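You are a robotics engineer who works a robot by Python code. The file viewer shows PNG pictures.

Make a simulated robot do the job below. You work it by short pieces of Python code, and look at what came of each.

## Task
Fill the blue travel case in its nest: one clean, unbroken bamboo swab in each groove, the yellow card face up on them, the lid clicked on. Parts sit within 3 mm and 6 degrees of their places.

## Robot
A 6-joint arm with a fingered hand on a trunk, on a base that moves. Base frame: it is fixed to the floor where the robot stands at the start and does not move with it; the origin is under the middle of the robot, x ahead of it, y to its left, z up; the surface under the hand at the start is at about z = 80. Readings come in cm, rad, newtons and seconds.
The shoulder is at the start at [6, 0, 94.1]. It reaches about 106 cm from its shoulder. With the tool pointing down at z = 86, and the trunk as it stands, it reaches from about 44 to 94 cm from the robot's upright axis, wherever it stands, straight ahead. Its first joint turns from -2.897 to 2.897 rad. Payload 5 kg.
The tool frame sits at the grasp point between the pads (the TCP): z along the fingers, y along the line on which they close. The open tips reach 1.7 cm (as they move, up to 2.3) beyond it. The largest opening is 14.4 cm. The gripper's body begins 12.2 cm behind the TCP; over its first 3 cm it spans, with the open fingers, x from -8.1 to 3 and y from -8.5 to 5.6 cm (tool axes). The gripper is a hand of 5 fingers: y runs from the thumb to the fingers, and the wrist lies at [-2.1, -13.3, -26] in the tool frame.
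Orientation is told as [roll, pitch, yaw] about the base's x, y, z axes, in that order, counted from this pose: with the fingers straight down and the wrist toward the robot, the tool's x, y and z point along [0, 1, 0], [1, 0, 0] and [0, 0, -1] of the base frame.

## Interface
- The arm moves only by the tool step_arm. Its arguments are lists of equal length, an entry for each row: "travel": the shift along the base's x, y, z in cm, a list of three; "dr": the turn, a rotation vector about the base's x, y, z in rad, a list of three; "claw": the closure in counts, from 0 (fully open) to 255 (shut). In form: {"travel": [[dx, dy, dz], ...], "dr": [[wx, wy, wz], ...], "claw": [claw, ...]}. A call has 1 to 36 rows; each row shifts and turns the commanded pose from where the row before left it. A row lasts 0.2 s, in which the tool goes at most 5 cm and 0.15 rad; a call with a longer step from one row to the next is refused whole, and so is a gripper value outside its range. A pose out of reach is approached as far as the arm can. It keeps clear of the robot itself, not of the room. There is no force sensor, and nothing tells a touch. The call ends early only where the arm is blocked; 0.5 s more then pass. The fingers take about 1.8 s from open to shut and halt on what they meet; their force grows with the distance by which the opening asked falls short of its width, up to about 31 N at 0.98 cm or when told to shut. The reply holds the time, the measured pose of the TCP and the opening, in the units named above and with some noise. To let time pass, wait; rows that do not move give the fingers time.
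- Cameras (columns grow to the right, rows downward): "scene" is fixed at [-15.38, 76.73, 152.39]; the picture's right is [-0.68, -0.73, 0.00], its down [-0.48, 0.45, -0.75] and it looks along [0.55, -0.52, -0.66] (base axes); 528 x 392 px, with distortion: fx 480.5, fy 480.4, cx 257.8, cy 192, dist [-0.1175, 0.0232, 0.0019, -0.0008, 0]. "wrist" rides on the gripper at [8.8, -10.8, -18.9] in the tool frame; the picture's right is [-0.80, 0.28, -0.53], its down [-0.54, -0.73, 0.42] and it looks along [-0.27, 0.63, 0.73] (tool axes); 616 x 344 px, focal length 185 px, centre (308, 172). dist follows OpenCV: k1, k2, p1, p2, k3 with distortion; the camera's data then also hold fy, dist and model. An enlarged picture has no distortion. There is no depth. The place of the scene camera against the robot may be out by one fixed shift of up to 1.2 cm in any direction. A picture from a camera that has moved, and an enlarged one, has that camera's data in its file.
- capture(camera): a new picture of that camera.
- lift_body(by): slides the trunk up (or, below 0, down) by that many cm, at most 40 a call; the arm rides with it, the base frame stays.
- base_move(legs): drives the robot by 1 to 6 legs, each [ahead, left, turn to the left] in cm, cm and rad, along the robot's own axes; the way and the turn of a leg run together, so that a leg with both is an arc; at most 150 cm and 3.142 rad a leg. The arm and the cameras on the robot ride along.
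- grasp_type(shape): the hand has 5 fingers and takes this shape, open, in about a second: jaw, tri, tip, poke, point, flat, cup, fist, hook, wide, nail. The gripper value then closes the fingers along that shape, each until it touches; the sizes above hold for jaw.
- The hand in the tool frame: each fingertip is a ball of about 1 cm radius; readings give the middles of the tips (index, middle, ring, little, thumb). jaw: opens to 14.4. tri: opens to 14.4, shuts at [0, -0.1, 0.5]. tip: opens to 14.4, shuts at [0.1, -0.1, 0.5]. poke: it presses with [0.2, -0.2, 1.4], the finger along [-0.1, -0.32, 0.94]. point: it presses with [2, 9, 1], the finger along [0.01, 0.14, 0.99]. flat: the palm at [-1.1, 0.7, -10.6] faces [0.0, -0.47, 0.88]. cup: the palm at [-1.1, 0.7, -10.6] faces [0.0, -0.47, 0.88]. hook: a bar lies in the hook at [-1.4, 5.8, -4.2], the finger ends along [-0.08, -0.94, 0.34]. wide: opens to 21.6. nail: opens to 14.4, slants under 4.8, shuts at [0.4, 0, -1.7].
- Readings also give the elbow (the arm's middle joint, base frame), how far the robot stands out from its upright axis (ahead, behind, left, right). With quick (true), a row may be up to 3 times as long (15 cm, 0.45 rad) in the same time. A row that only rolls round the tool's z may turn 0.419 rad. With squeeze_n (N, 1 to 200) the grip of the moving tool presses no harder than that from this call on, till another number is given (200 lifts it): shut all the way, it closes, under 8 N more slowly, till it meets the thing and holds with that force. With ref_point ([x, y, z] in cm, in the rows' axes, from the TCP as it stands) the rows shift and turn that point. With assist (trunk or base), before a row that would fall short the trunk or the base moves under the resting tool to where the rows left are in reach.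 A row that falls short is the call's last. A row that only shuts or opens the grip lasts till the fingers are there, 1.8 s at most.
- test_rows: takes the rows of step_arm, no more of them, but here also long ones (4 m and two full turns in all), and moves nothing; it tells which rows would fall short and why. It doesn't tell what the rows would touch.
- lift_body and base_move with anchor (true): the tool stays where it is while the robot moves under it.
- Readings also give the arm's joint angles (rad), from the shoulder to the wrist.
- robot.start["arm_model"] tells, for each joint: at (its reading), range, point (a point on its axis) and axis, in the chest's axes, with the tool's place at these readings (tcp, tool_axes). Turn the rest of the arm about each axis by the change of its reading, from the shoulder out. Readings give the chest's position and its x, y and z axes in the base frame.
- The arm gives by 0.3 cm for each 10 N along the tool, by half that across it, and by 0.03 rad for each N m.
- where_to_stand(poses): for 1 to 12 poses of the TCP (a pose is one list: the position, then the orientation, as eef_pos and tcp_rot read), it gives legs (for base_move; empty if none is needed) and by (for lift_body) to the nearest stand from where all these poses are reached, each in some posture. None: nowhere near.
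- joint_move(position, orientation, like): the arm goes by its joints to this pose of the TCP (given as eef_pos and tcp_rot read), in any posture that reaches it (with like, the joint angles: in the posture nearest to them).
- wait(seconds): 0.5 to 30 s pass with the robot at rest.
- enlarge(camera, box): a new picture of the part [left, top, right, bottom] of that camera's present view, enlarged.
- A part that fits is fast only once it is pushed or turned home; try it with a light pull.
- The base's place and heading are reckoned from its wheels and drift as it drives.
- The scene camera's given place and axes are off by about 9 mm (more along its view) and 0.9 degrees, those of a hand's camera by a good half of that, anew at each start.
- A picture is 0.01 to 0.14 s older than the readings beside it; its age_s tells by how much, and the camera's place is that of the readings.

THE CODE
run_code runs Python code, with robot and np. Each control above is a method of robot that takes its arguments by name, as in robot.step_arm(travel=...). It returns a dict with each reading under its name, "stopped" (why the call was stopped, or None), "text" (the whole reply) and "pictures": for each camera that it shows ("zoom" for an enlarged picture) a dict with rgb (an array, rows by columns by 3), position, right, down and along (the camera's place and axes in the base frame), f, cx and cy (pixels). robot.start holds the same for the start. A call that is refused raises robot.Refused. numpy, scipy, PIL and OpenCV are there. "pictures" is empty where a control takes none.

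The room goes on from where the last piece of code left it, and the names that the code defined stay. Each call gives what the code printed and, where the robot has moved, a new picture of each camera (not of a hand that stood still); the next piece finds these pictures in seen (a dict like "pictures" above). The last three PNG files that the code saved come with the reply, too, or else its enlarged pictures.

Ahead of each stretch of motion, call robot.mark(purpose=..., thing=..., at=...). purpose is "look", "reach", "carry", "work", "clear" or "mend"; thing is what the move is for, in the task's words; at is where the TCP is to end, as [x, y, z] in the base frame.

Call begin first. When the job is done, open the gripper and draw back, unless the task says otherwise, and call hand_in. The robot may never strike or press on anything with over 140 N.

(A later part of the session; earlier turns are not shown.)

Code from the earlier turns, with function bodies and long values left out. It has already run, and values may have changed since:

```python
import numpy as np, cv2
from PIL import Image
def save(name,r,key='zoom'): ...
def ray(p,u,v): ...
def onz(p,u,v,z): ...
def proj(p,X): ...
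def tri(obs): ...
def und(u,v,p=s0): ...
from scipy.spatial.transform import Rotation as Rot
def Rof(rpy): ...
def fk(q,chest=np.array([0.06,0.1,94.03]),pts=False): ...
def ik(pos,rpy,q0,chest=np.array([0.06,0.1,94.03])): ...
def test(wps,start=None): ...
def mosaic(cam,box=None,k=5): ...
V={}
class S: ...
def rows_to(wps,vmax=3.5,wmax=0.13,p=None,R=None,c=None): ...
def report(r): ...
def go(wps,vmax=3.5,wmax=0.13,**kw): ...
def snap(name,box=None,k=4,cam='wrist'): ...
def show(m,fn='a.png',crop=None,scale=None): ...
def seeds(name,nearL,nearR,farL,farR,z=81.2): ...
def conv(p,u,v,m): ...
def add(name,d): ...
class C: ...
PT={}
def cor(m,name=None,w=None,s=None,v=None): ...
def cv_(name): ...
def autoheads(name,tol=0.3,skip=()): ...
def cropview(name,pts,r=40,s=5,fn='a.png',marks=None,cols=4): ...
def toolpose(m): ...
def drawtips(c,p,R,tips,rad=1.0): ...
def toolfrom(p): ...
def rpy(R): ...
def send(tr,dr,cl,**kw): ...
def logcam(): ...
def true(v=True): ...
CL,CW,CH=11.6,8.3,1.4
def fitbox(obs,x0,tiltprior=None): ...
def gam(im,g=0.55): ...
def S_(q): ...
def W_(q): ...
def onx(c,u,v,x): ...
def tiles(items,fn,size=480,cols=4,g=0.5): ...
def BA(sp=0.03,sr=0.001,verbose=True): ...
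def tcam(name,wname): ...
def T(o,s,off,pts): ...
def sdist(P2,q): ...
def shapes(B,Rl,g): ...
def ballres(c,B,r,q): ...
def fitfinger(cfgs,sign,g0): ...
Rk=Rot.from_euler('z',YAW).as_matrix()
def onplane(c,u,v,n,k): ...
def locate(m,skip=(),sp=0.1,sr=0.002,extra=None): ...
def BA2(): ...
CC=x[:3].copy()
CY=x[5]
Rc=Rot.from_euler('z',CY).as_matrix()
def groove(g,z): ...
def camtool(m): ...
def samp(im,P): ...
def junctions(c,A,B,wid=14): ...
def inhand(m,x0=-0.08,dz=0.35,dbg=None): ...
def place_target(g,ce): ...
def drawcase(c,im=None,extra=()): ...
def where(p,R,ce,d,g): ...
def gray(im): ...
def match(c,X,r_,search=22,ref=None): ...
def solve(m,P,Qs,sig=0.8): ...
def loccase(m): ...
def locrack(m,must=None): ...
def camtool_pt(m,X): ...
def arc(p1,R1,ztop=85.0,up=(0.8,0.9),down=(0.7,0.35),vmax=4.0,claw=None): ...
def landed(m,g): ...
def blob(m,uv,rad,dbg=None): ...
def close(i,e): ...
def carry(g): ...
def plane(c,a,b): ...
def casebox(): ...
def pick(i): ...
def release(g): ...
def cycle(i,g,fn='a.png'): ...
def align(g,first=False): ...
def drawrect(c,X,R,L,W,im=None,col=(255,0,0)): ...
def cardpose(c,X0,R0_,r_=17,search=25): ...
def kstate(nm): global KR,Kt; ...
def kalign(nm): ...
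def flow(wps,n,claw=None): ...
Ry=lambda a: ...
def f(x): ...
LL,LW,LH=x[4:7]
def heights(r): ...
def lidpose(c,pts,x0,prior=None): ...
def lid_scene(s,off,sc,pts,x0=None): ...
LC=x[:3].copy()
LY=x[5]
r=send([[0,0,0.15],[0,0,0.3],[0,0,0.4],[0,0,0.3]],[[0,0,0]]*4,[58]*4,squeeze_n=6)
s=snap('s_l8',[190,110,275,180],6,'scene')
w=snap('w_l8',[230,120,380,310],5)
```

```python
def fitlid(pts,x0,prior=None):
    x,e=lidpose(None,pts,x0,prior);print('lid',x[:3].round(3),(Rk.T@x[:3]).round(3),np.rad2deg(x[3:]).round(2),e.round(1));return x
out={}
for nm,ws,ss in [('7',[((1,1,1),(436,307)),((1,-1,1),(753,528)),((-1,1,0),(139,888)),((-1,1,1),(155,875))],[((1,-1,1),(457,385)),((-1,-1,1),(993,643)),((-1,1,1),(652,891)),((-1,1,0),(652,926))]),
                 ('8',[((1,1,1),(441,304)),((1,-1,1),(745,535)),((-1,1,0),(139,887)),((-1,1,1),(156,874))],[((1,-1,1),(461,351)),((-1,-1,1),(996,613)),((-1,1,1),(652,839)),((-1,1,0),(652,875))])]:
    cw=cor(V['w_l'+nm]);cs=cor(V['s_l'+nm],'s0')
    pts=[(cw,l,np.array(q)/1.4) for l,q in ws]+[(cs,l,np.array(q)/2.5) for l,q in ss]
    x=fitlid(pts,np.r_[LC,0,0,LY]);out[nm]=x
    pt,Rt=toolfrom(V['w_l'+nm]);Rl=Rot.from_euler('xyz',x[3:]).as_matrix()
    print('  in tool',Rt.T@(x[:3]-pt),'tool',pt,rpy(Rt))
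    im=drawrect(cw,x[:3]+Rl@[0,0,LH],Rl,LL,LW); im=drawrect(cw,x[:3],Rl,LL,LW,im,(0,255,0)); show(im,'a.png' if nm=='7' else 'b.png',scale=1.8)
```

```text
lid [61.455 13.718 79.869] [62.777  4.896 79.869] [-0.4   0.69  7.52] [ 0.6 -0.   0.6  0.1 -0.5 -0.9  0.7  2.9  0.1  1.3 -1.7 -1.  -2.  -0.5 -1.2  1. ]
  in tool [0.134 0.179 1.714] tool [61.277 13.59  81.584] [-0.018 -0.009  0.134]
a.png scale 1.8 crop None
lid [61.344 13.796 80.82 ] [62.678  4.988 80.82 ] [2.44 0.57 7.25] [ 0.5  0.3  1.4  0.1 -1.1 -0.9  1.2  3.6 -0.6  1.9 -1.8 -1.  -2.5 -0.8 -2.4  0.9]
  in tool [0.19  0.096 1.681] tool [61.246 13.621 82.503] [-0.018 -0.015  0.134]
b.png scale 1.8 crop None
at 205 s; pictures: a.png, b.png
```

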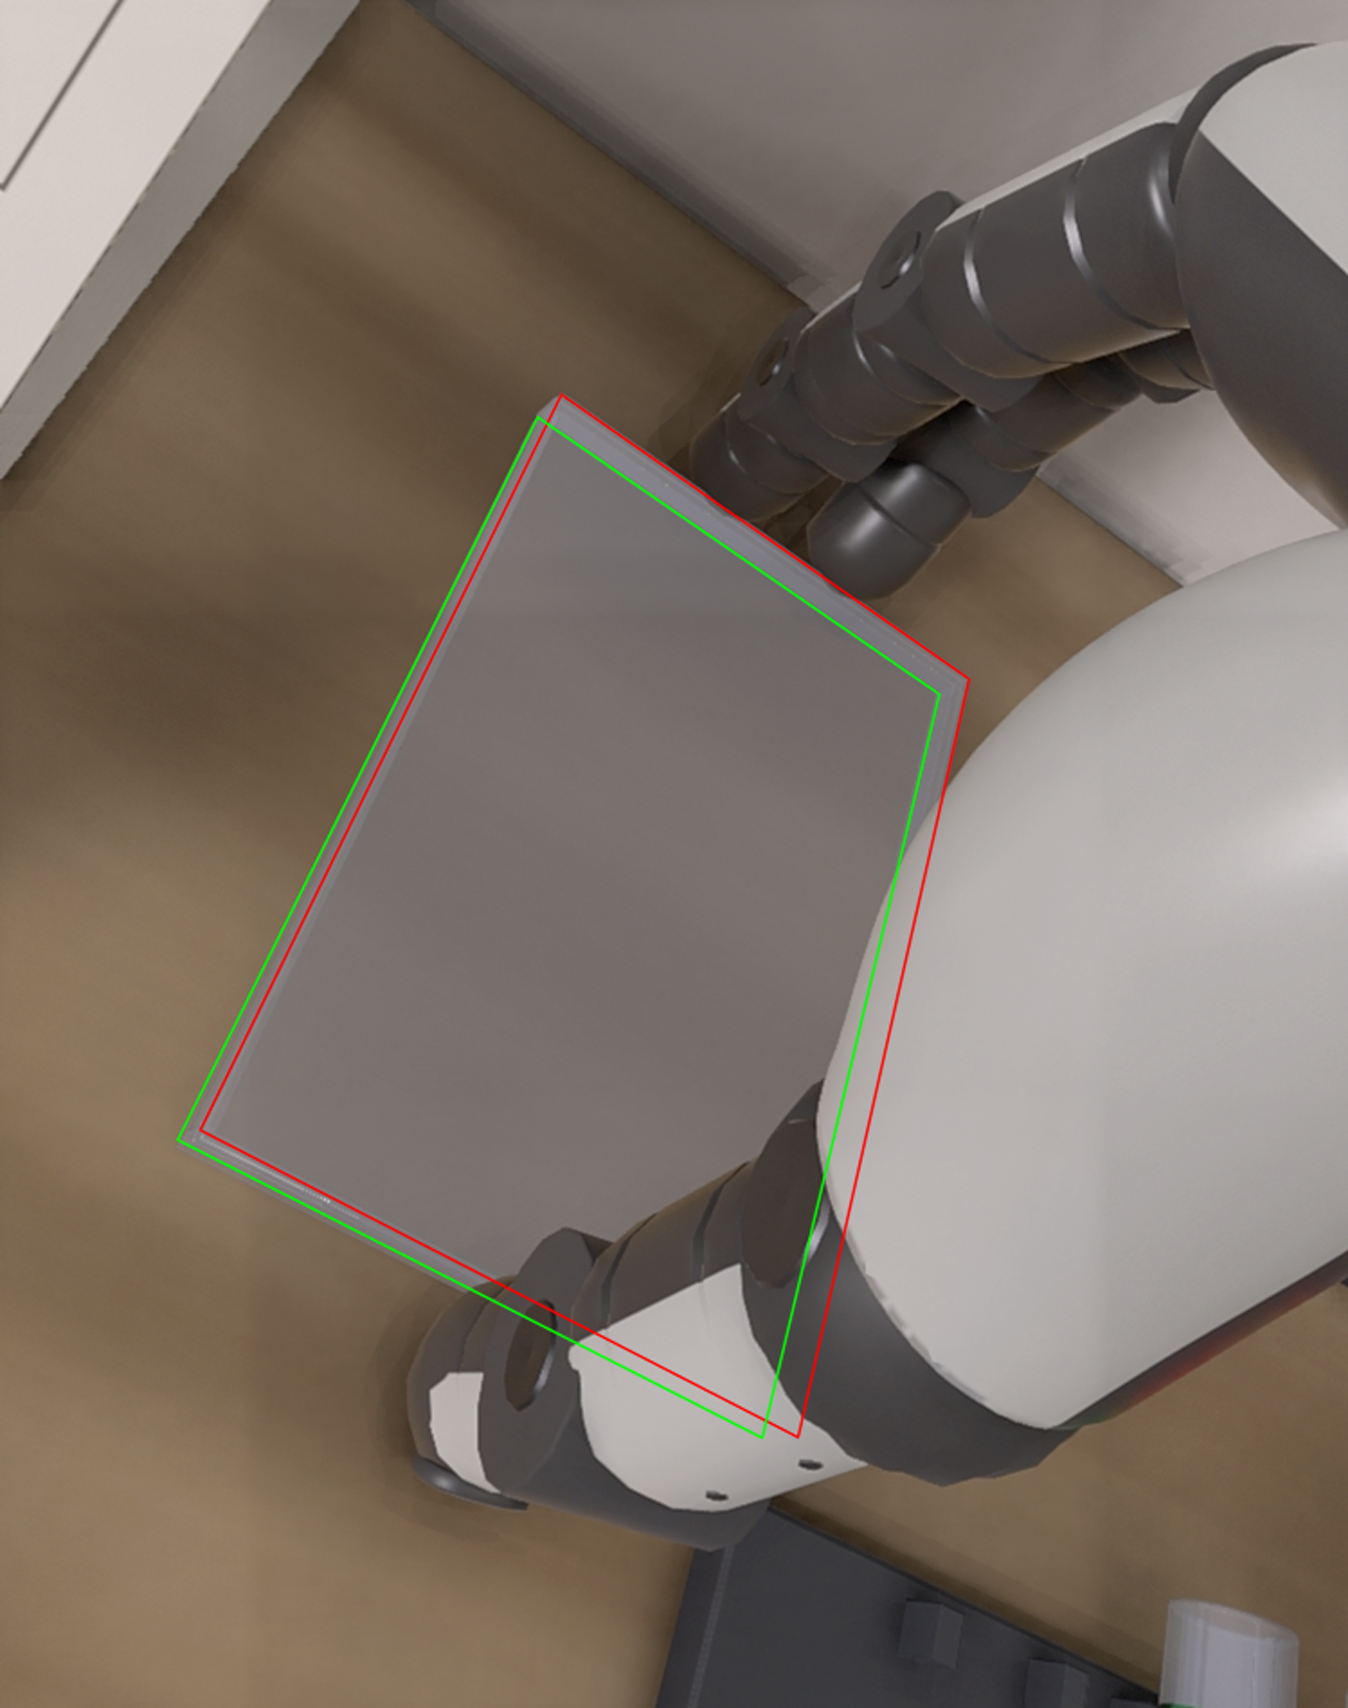

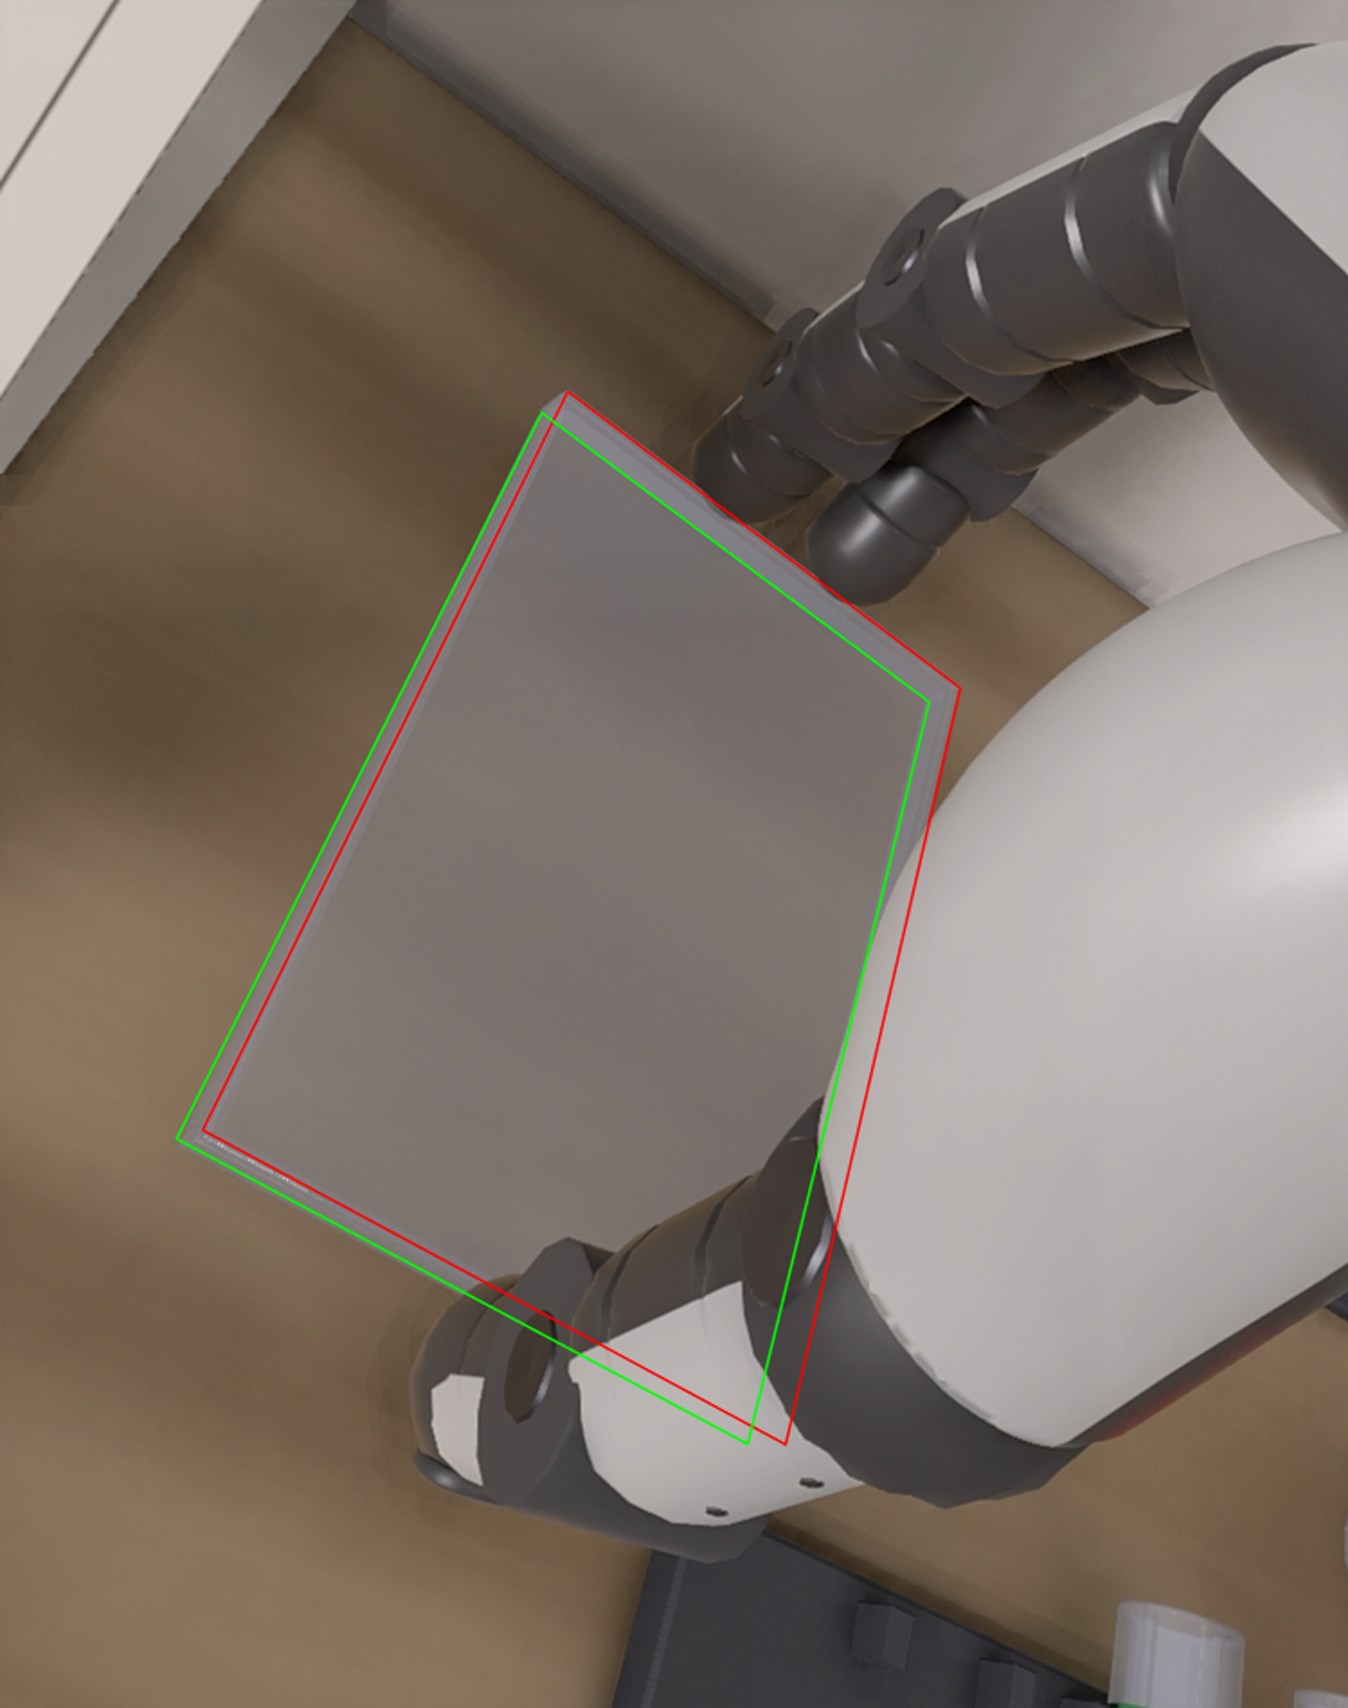

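```python
E=lambda a:Rot.from_euler('xyz',a).as_matrix()
R8=E(out['8'][3:])@E(out['7'][3:]).T@E([0,0,out['7'][5]])
pt,Rt=toolfrom(V['w_l8']);RLT=Rt.T@R8;PLT=np.array([0.27,0.0,1.50])
Rtar=E([0,0,CY+np.pi/2])@RLT.T;print(rpy(Rtar))
ptar=np.r_[CC[:2],82.11+0.8]-Rtar@PLT;print(ptar)
Rlev=E([0,0,np.deg2rad(7.3)])@RLT.T
def Wp(u,v,z,yaw,f): 
    Rb=Rot.from_rotvec(f*Rot.from_matrix(Rlev@S.R.T).as_rotvec()).as_matrix()@S.R
    return (Rk@[u,v,z],E([0,0,np.deg2rad(yaw-7.5)])@Rb)
wps=[Wp(61.6,4.9,84.2,7.6,0.1),Wp(56,5.4,85.4,14,0.5),Wp(47,10.5,85.8,40,1),Wp(39.8,25,85.8,78,1),(ptar+Rk@[0.15,-2.5,0.9],E([0,0,-0.05])@Rtar),(ptar,Rtar)]
rows=flow(wps,22)
print(robot.test_rows(travel=rows[0],dr=rows[1],claw=rows[2])['text'])
# clearance to the poster
p=S.p.copy();R=S.R.copy();mn=[]
hp=np.array([[1.3,8.2,0.5],[1.3,9.5,-5],[3.4,6,-11],[-1.3,9.5,-5],[4.6,6.1,1.5],[4.6,-6.1,1.5],[-4.1,6.1,1.5],[12,-10.8,-18.9],[-8.2,5.8,-11]])
for t,d_ in zip(rows[0],rows[1]):
    p=p+t;R=Rot.from_rotvec(d_).as_matrix()@R;Q=(p+hp@R.T)@Rk
    mn.append(np.min(np.maximum(15.2-Q[:,1],(55.8+(Q[:,2]-80)*0.577-Q[:,0])*0.866)))
print(np.round(mn,1))
```

```text
[-0.067 -0.012  1.724]
[31.735 43.114 84.425]
max step 2.69 0.123
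every row is in reach
fingertips at the last pose, as now bent (base frame): [[29.5, 50.0, 83.8], [31.9, 50.2, 84.1], [34.8, 43.0, 93.9], [36.4, 43.0, 94.7], [32.8, 36.5, 83.8]]
[ 5.9  5.7  5.5  5.   4.2  2.7  3.   3.6  4.1  5.3  6.6  7.8  8.9  9.9 10.9 11.8 12.6 13.3 13.8 14.  13.9 13.9]
at 205 s; pictures: scene, wrist
```

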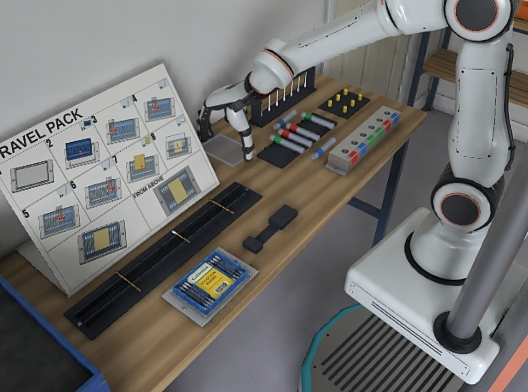

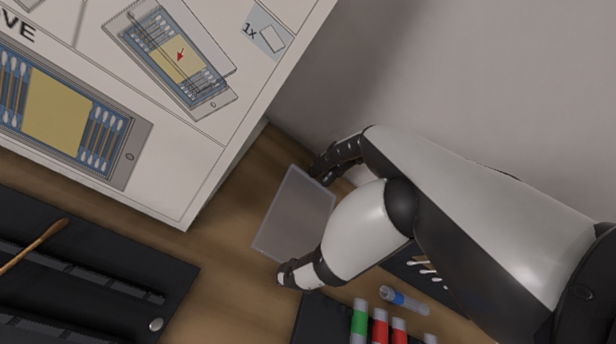

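```python
robot.mark(purpose='carry',thing='lid',at=[float(ptar[0]),float(ptar[1]),83.0])
r=send(*rows);print(r['fingertips'],r['joint angles'] if 'joint angles' in r else '')
s=snap('s_c1',[160,240,262,332],6,'scene'); show(s,'a.png',scale=2.5)
w=snap('w_c1',[215,130,375,320],6); show(w,'b.png',scale=1.4)
```

```text
t 210.1 pos [31.69, 43.26, 84.41] rot [-0.068, -0.013, 1.721] w 11.19 cmd [31.735 43.114 84.425] stopped None
[[1.21, 6.51, 0.63], [-1.15, 6.52, 0.51], [-3.61, -1.03, -7.76], [-5.06, -1.25, -8.79], [0.0, -6.72, 0.37]] [-0.812, 0.012, 0.0, 2.135, 0.599, 0.785, -1.698]
a.png scale 2.5 crop None
b.png scale 1.4 crop None
at 210 s; pictures: scene, wrist, a.png, b.png
```

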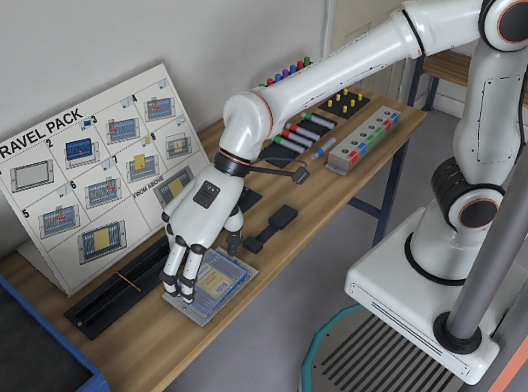

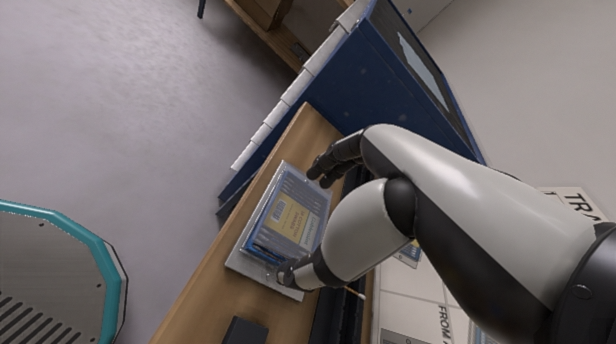

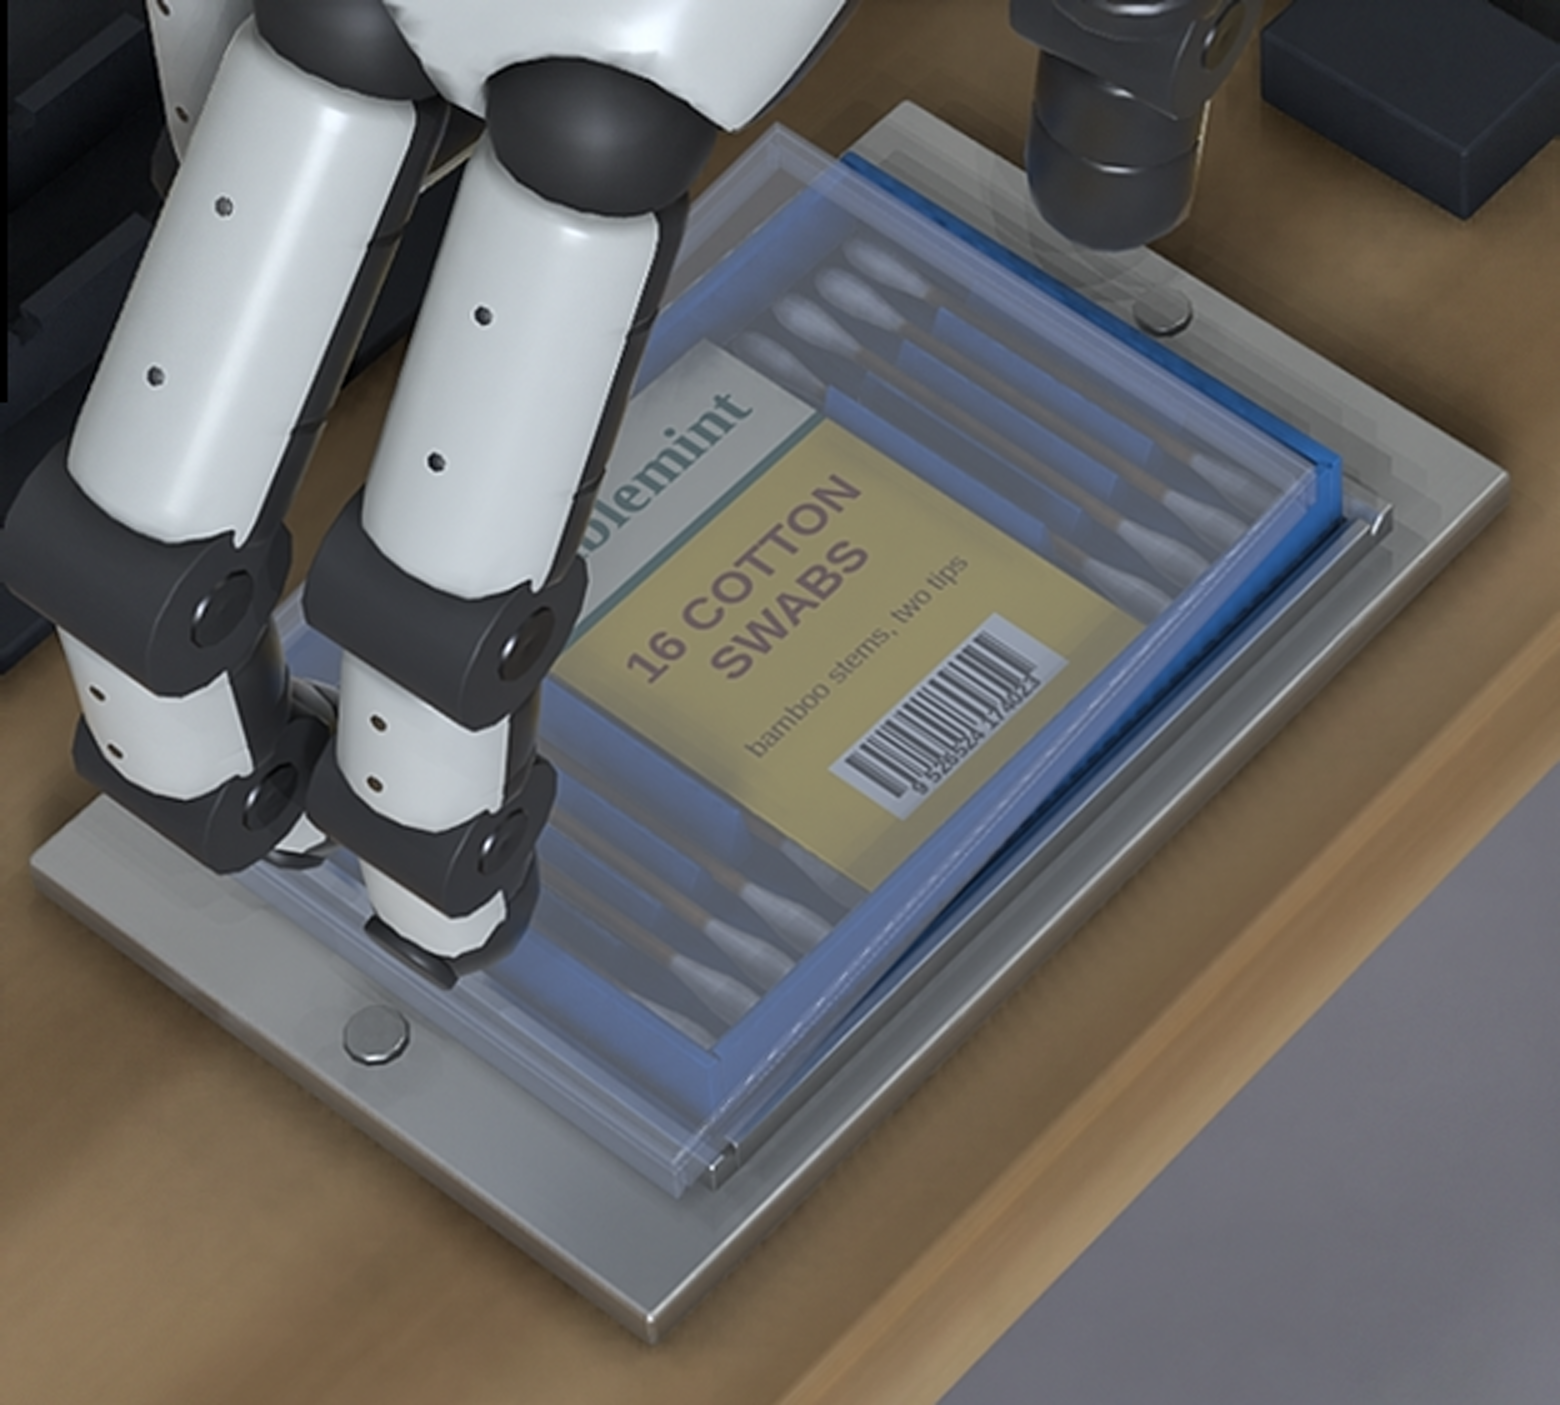

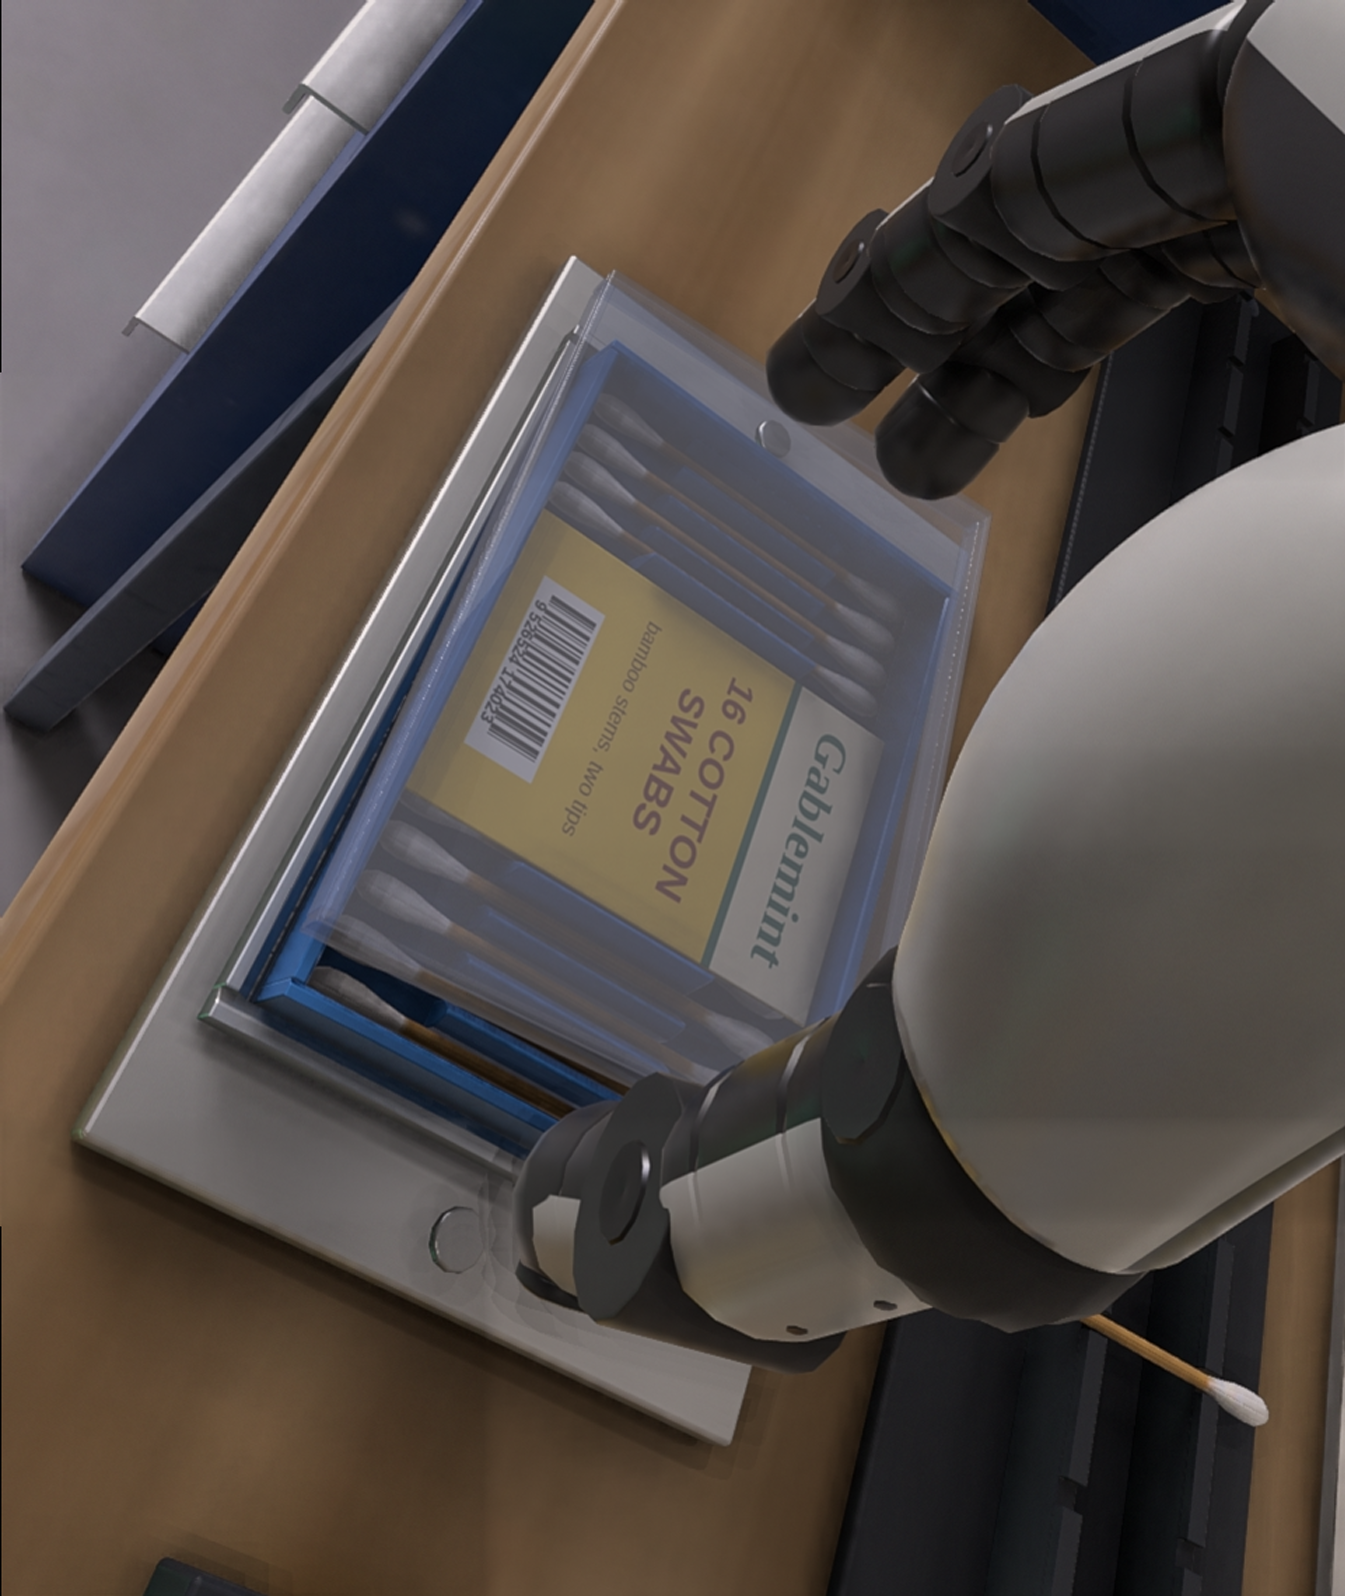

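```python
print(PT.keys() if isinstance(PT,dict) else PT)
def T(m,pts,fn,h=30,sc=8,g=0.7,cols=3):
    im=gam(m['rgb'],g) if isinstance(m,dict) else m
    im=np.pad(im,((h,h),(h,h),(0,0)));ts=[]
    for q in pts:
        x,y=int(round(q[0])),int(round(q[1]));t=cv2.resize(im[y:y+2*h,x:x+2*h],None,fx=sc,fy=sc,interpolation=cv2.INTER_CUBIC).copy()
        for k in range(-h,h+1,10):
            cv2.line(t,((k+h)*sc,0),((k+h)*sc,8),(255,255,0),1);cv2.line(t,(0,(k+h)*sc),(8,(k+h)*sc),(255,255,0),1)
        cv2.putText(t,f'{x-h},{y-h}',(12,26),0,0.6,(255,255,0),1);ts.append(t)
    while len(ts)%cols: ts.append(np.zeros_like(ts[0]))
    Image.fromarray(np.vstack([np.hstack(ts[i:i+cols]) for i in range(0,len(ts),cols)])).save(fn)
T(V['s_c1'],np.array([(778,150),(1320,490),(700,1150),(850,170),(710,1070),(1380,520)])/2.5,'a.png')
T(V['w_c1'],np.array([(605,300),(970,540),(310,935),(270,985),(615,350),(950,590)])/1.4,'b.png')
```

```text
dict_keys(['brk', 'cardFL', 'cardFR', 'cardNL', 'cardNR', 'caseFL', 'caseFR', 'caseNL', 'caseNR', 'f0', 'f1', 'f11', 'f12', 'f13', 'f14', 'f16', 'f17', 'f18', 'f2', 'f3', 'f5', 'f6', 'f7', 'f8', 'f9', 'lidFL', 'lidFR', 'lidNL', 'lidNR', 'n0', 'n1', 'n11', 'n12', 'n13', 'n14', 'n16', 'n17', 'n18', 'n2', 'n3', 'n5', 'n6', 'n7', 'n8', 'n9', 'nestFL', 'nestFR', 'nestNL', 'nestNR', 'nsL', 'nsR', 'pA', 'pB', 'pC', 'pD', 'rackFR', 'rackNR', 'rsR', 'botNR'])
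at 210 s; pictures: a.png, b.png
```

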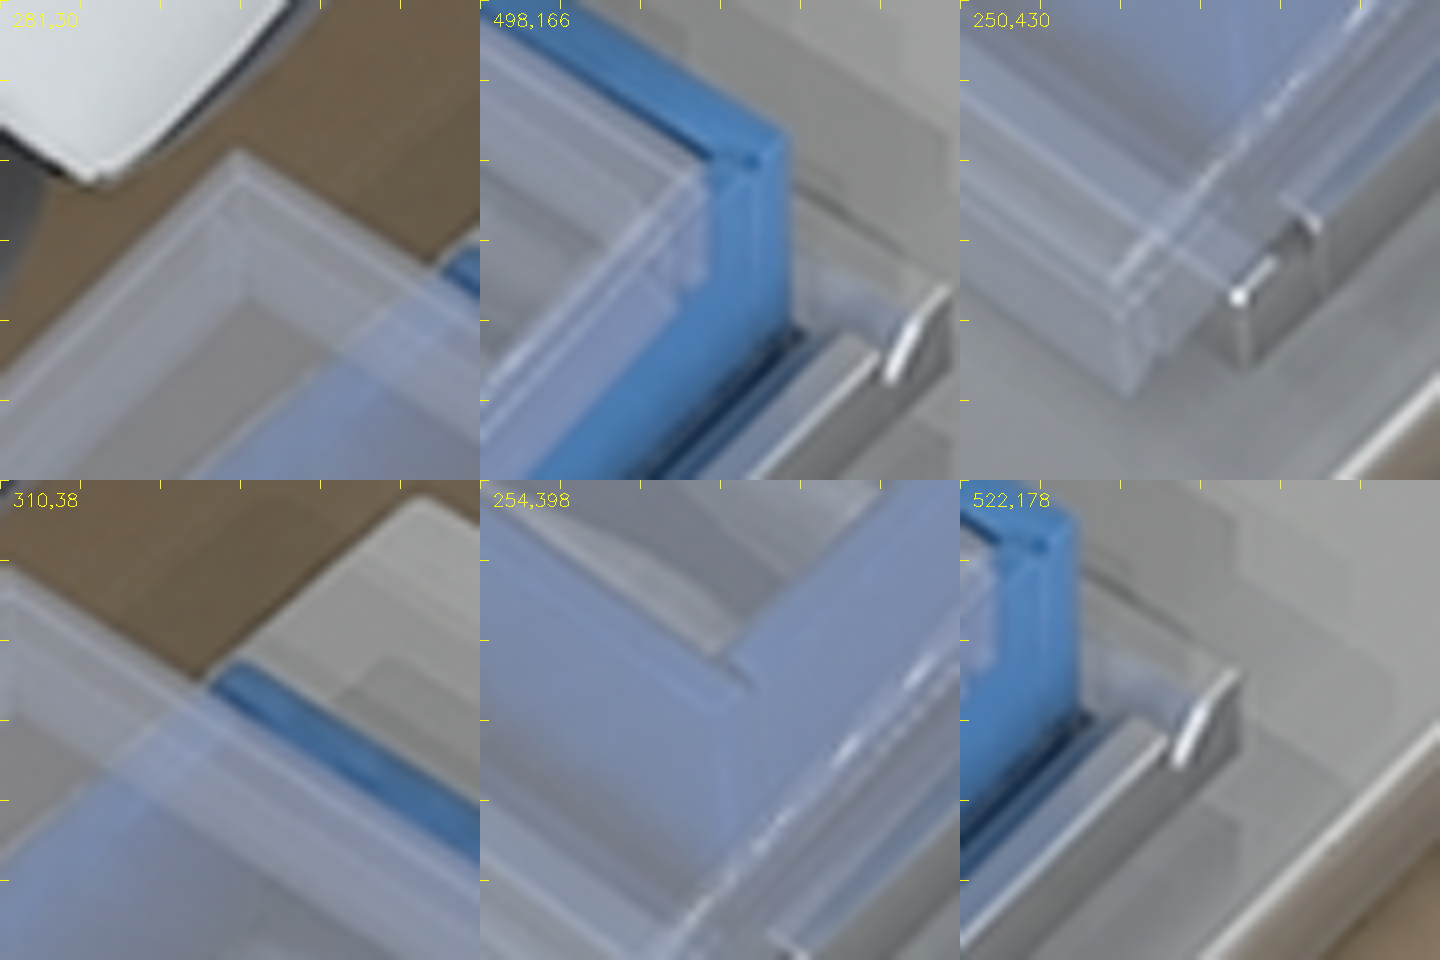

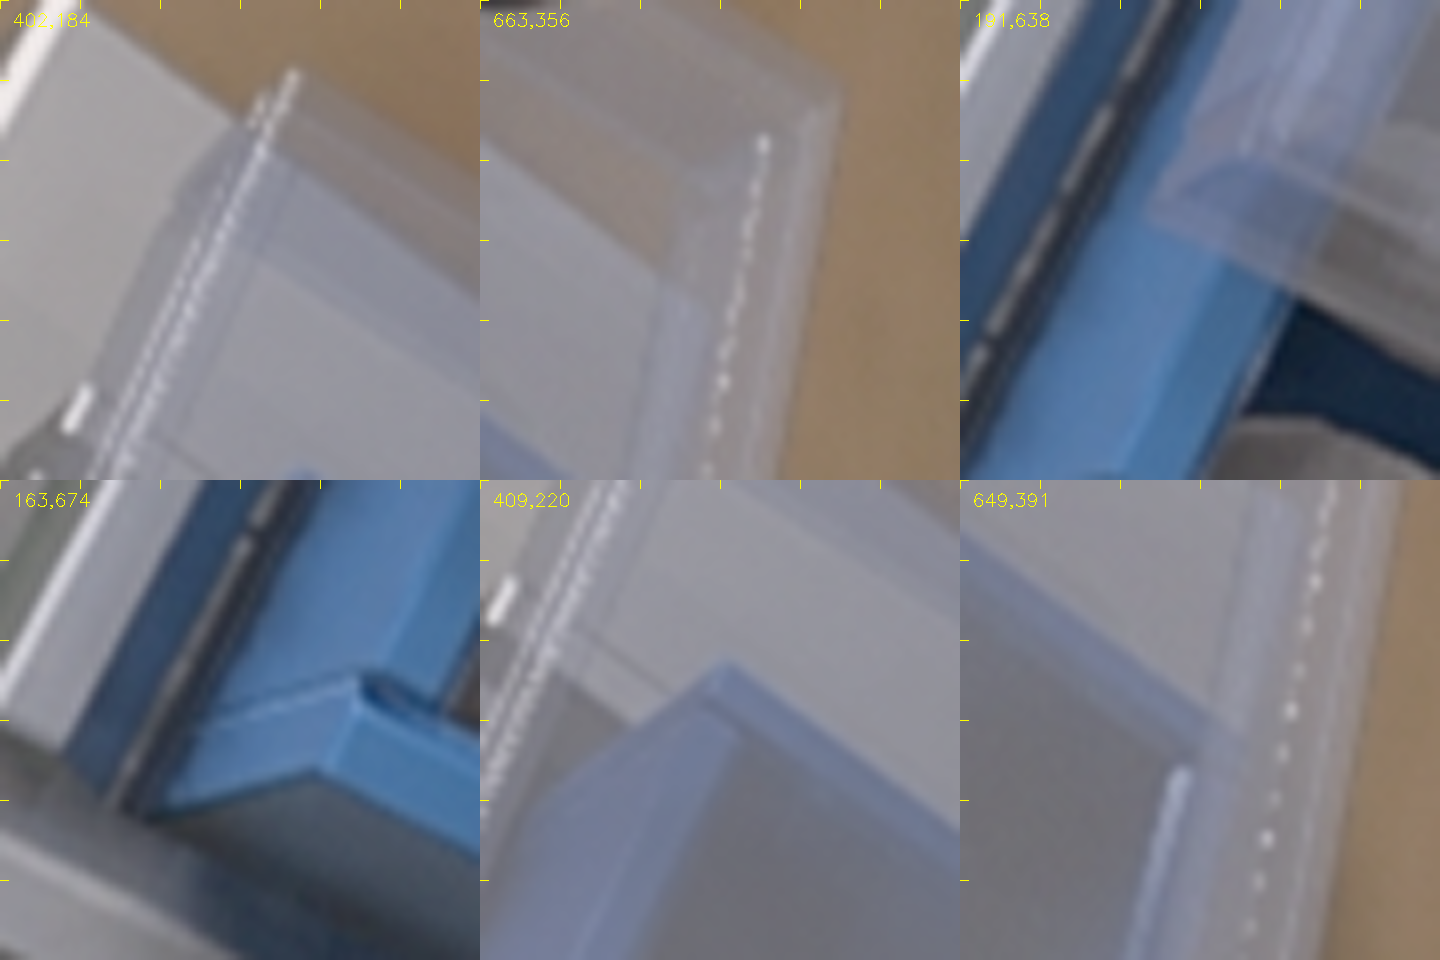

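```python
def casept(a,b,z=CH): return CC+Rc@np.array([a*CW/2,b*CL/2,z])
def fixcam(c,P,Q):
    e=np.array(Q)-proj(c,np.array(P));print('  case residual',e.round(1).tolist())
    o=dict(c);o['cx']=c['cx']+e[:,0].mean();o['cy']=c['cy']+e[:,1].mean();return o
cs=fixcam(cor(V['s_c1'],'s0'),[casept(1,-1),casept(-1,-1),casept(-1,1)],[(339.6,60.3),(536.8,182.9),(285.9,427.4)])
cw=fixcam(cor(V['w_c1']),[casept(-1,-1),casept(-1,1),casept(1,1)],[(202.8,709.6),(440,242.3),(685,423.5)])
pts=[(cs,(-1,-1,1),(310.9,48.5)),(cs,(-1,1,1),(527,186.6)),(cs,(-1,1,0),(526.3,201)),(cs,(1,1,1),(270.6,467.5)),(cs,(1,1,0),(271,480)),
     (cw,(1,1,1),(438.6,192.3)),(cw,(1,-1,1),(708.6,366.6)),(cw,(-1,1,0),(213.5,664.9))]
x=fitlid(pts,np.r_[CC[:2],82.1,0,0,CY+np.pi/2]);XL=x
print('rel case',Rc.T@(x[:3]-CC),np.rad2deg(x[5]-CY)-90)
Rl=E(x[3:])
for l in [(1,1),(1,-1),(-1,1),(-1,-1)]: print(l,(Rc.T@(x[:3]+Rl@[l[0]*LL/2,l[1]*LW/2,0]-CC)).round(2))
for c,fn,k in [(cs,'a.png',2.4),(cw,'b.png',1.5)]:
    im=drawrect(c,x[:3]+Rl@[0,0,LH],Rl,LL,LW); im=drawrect(c,x[:3],Rl,LL,LW,im,(0,255,0)); im=drawrect(c,CC+[0,0,CH],Rc,CW,CL,im,(255,255,0)); show(im,fn,scale=k)
```

```text
case residual [[0.4, 0.4], [0.3, -0.5], [2.6, 0.1]]
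  case residual [[7.3, 2.3], [6.0, 3.2], [3.5, 2.0]]
lid [31.242 44.196 82.005] [37.175 39.337 82.005] [ -4.07   3.68 100.06] [ 0.5  0.1 -0.3 -0.1  0.1  0.1 -0.5 -0.6  0.6  0.7 -0.1  0.1  0.2 -0.1  0.3  0. ]
rel case [-0.164  1.124  1.299] 1.7780013852897127
(1, 1) [-4.69  6.99  0.6 ]
(1, -1) [3.98 7.3  1.22]
(-1, 1) [-4.31 -5.05  1.38]
(-1, -1) [ 4.36 -4.74  1.99]
a.png scale 2.4 crop None
b.png scale 1.5 crop None
at 210 s; pictures: a.png, b.png
```

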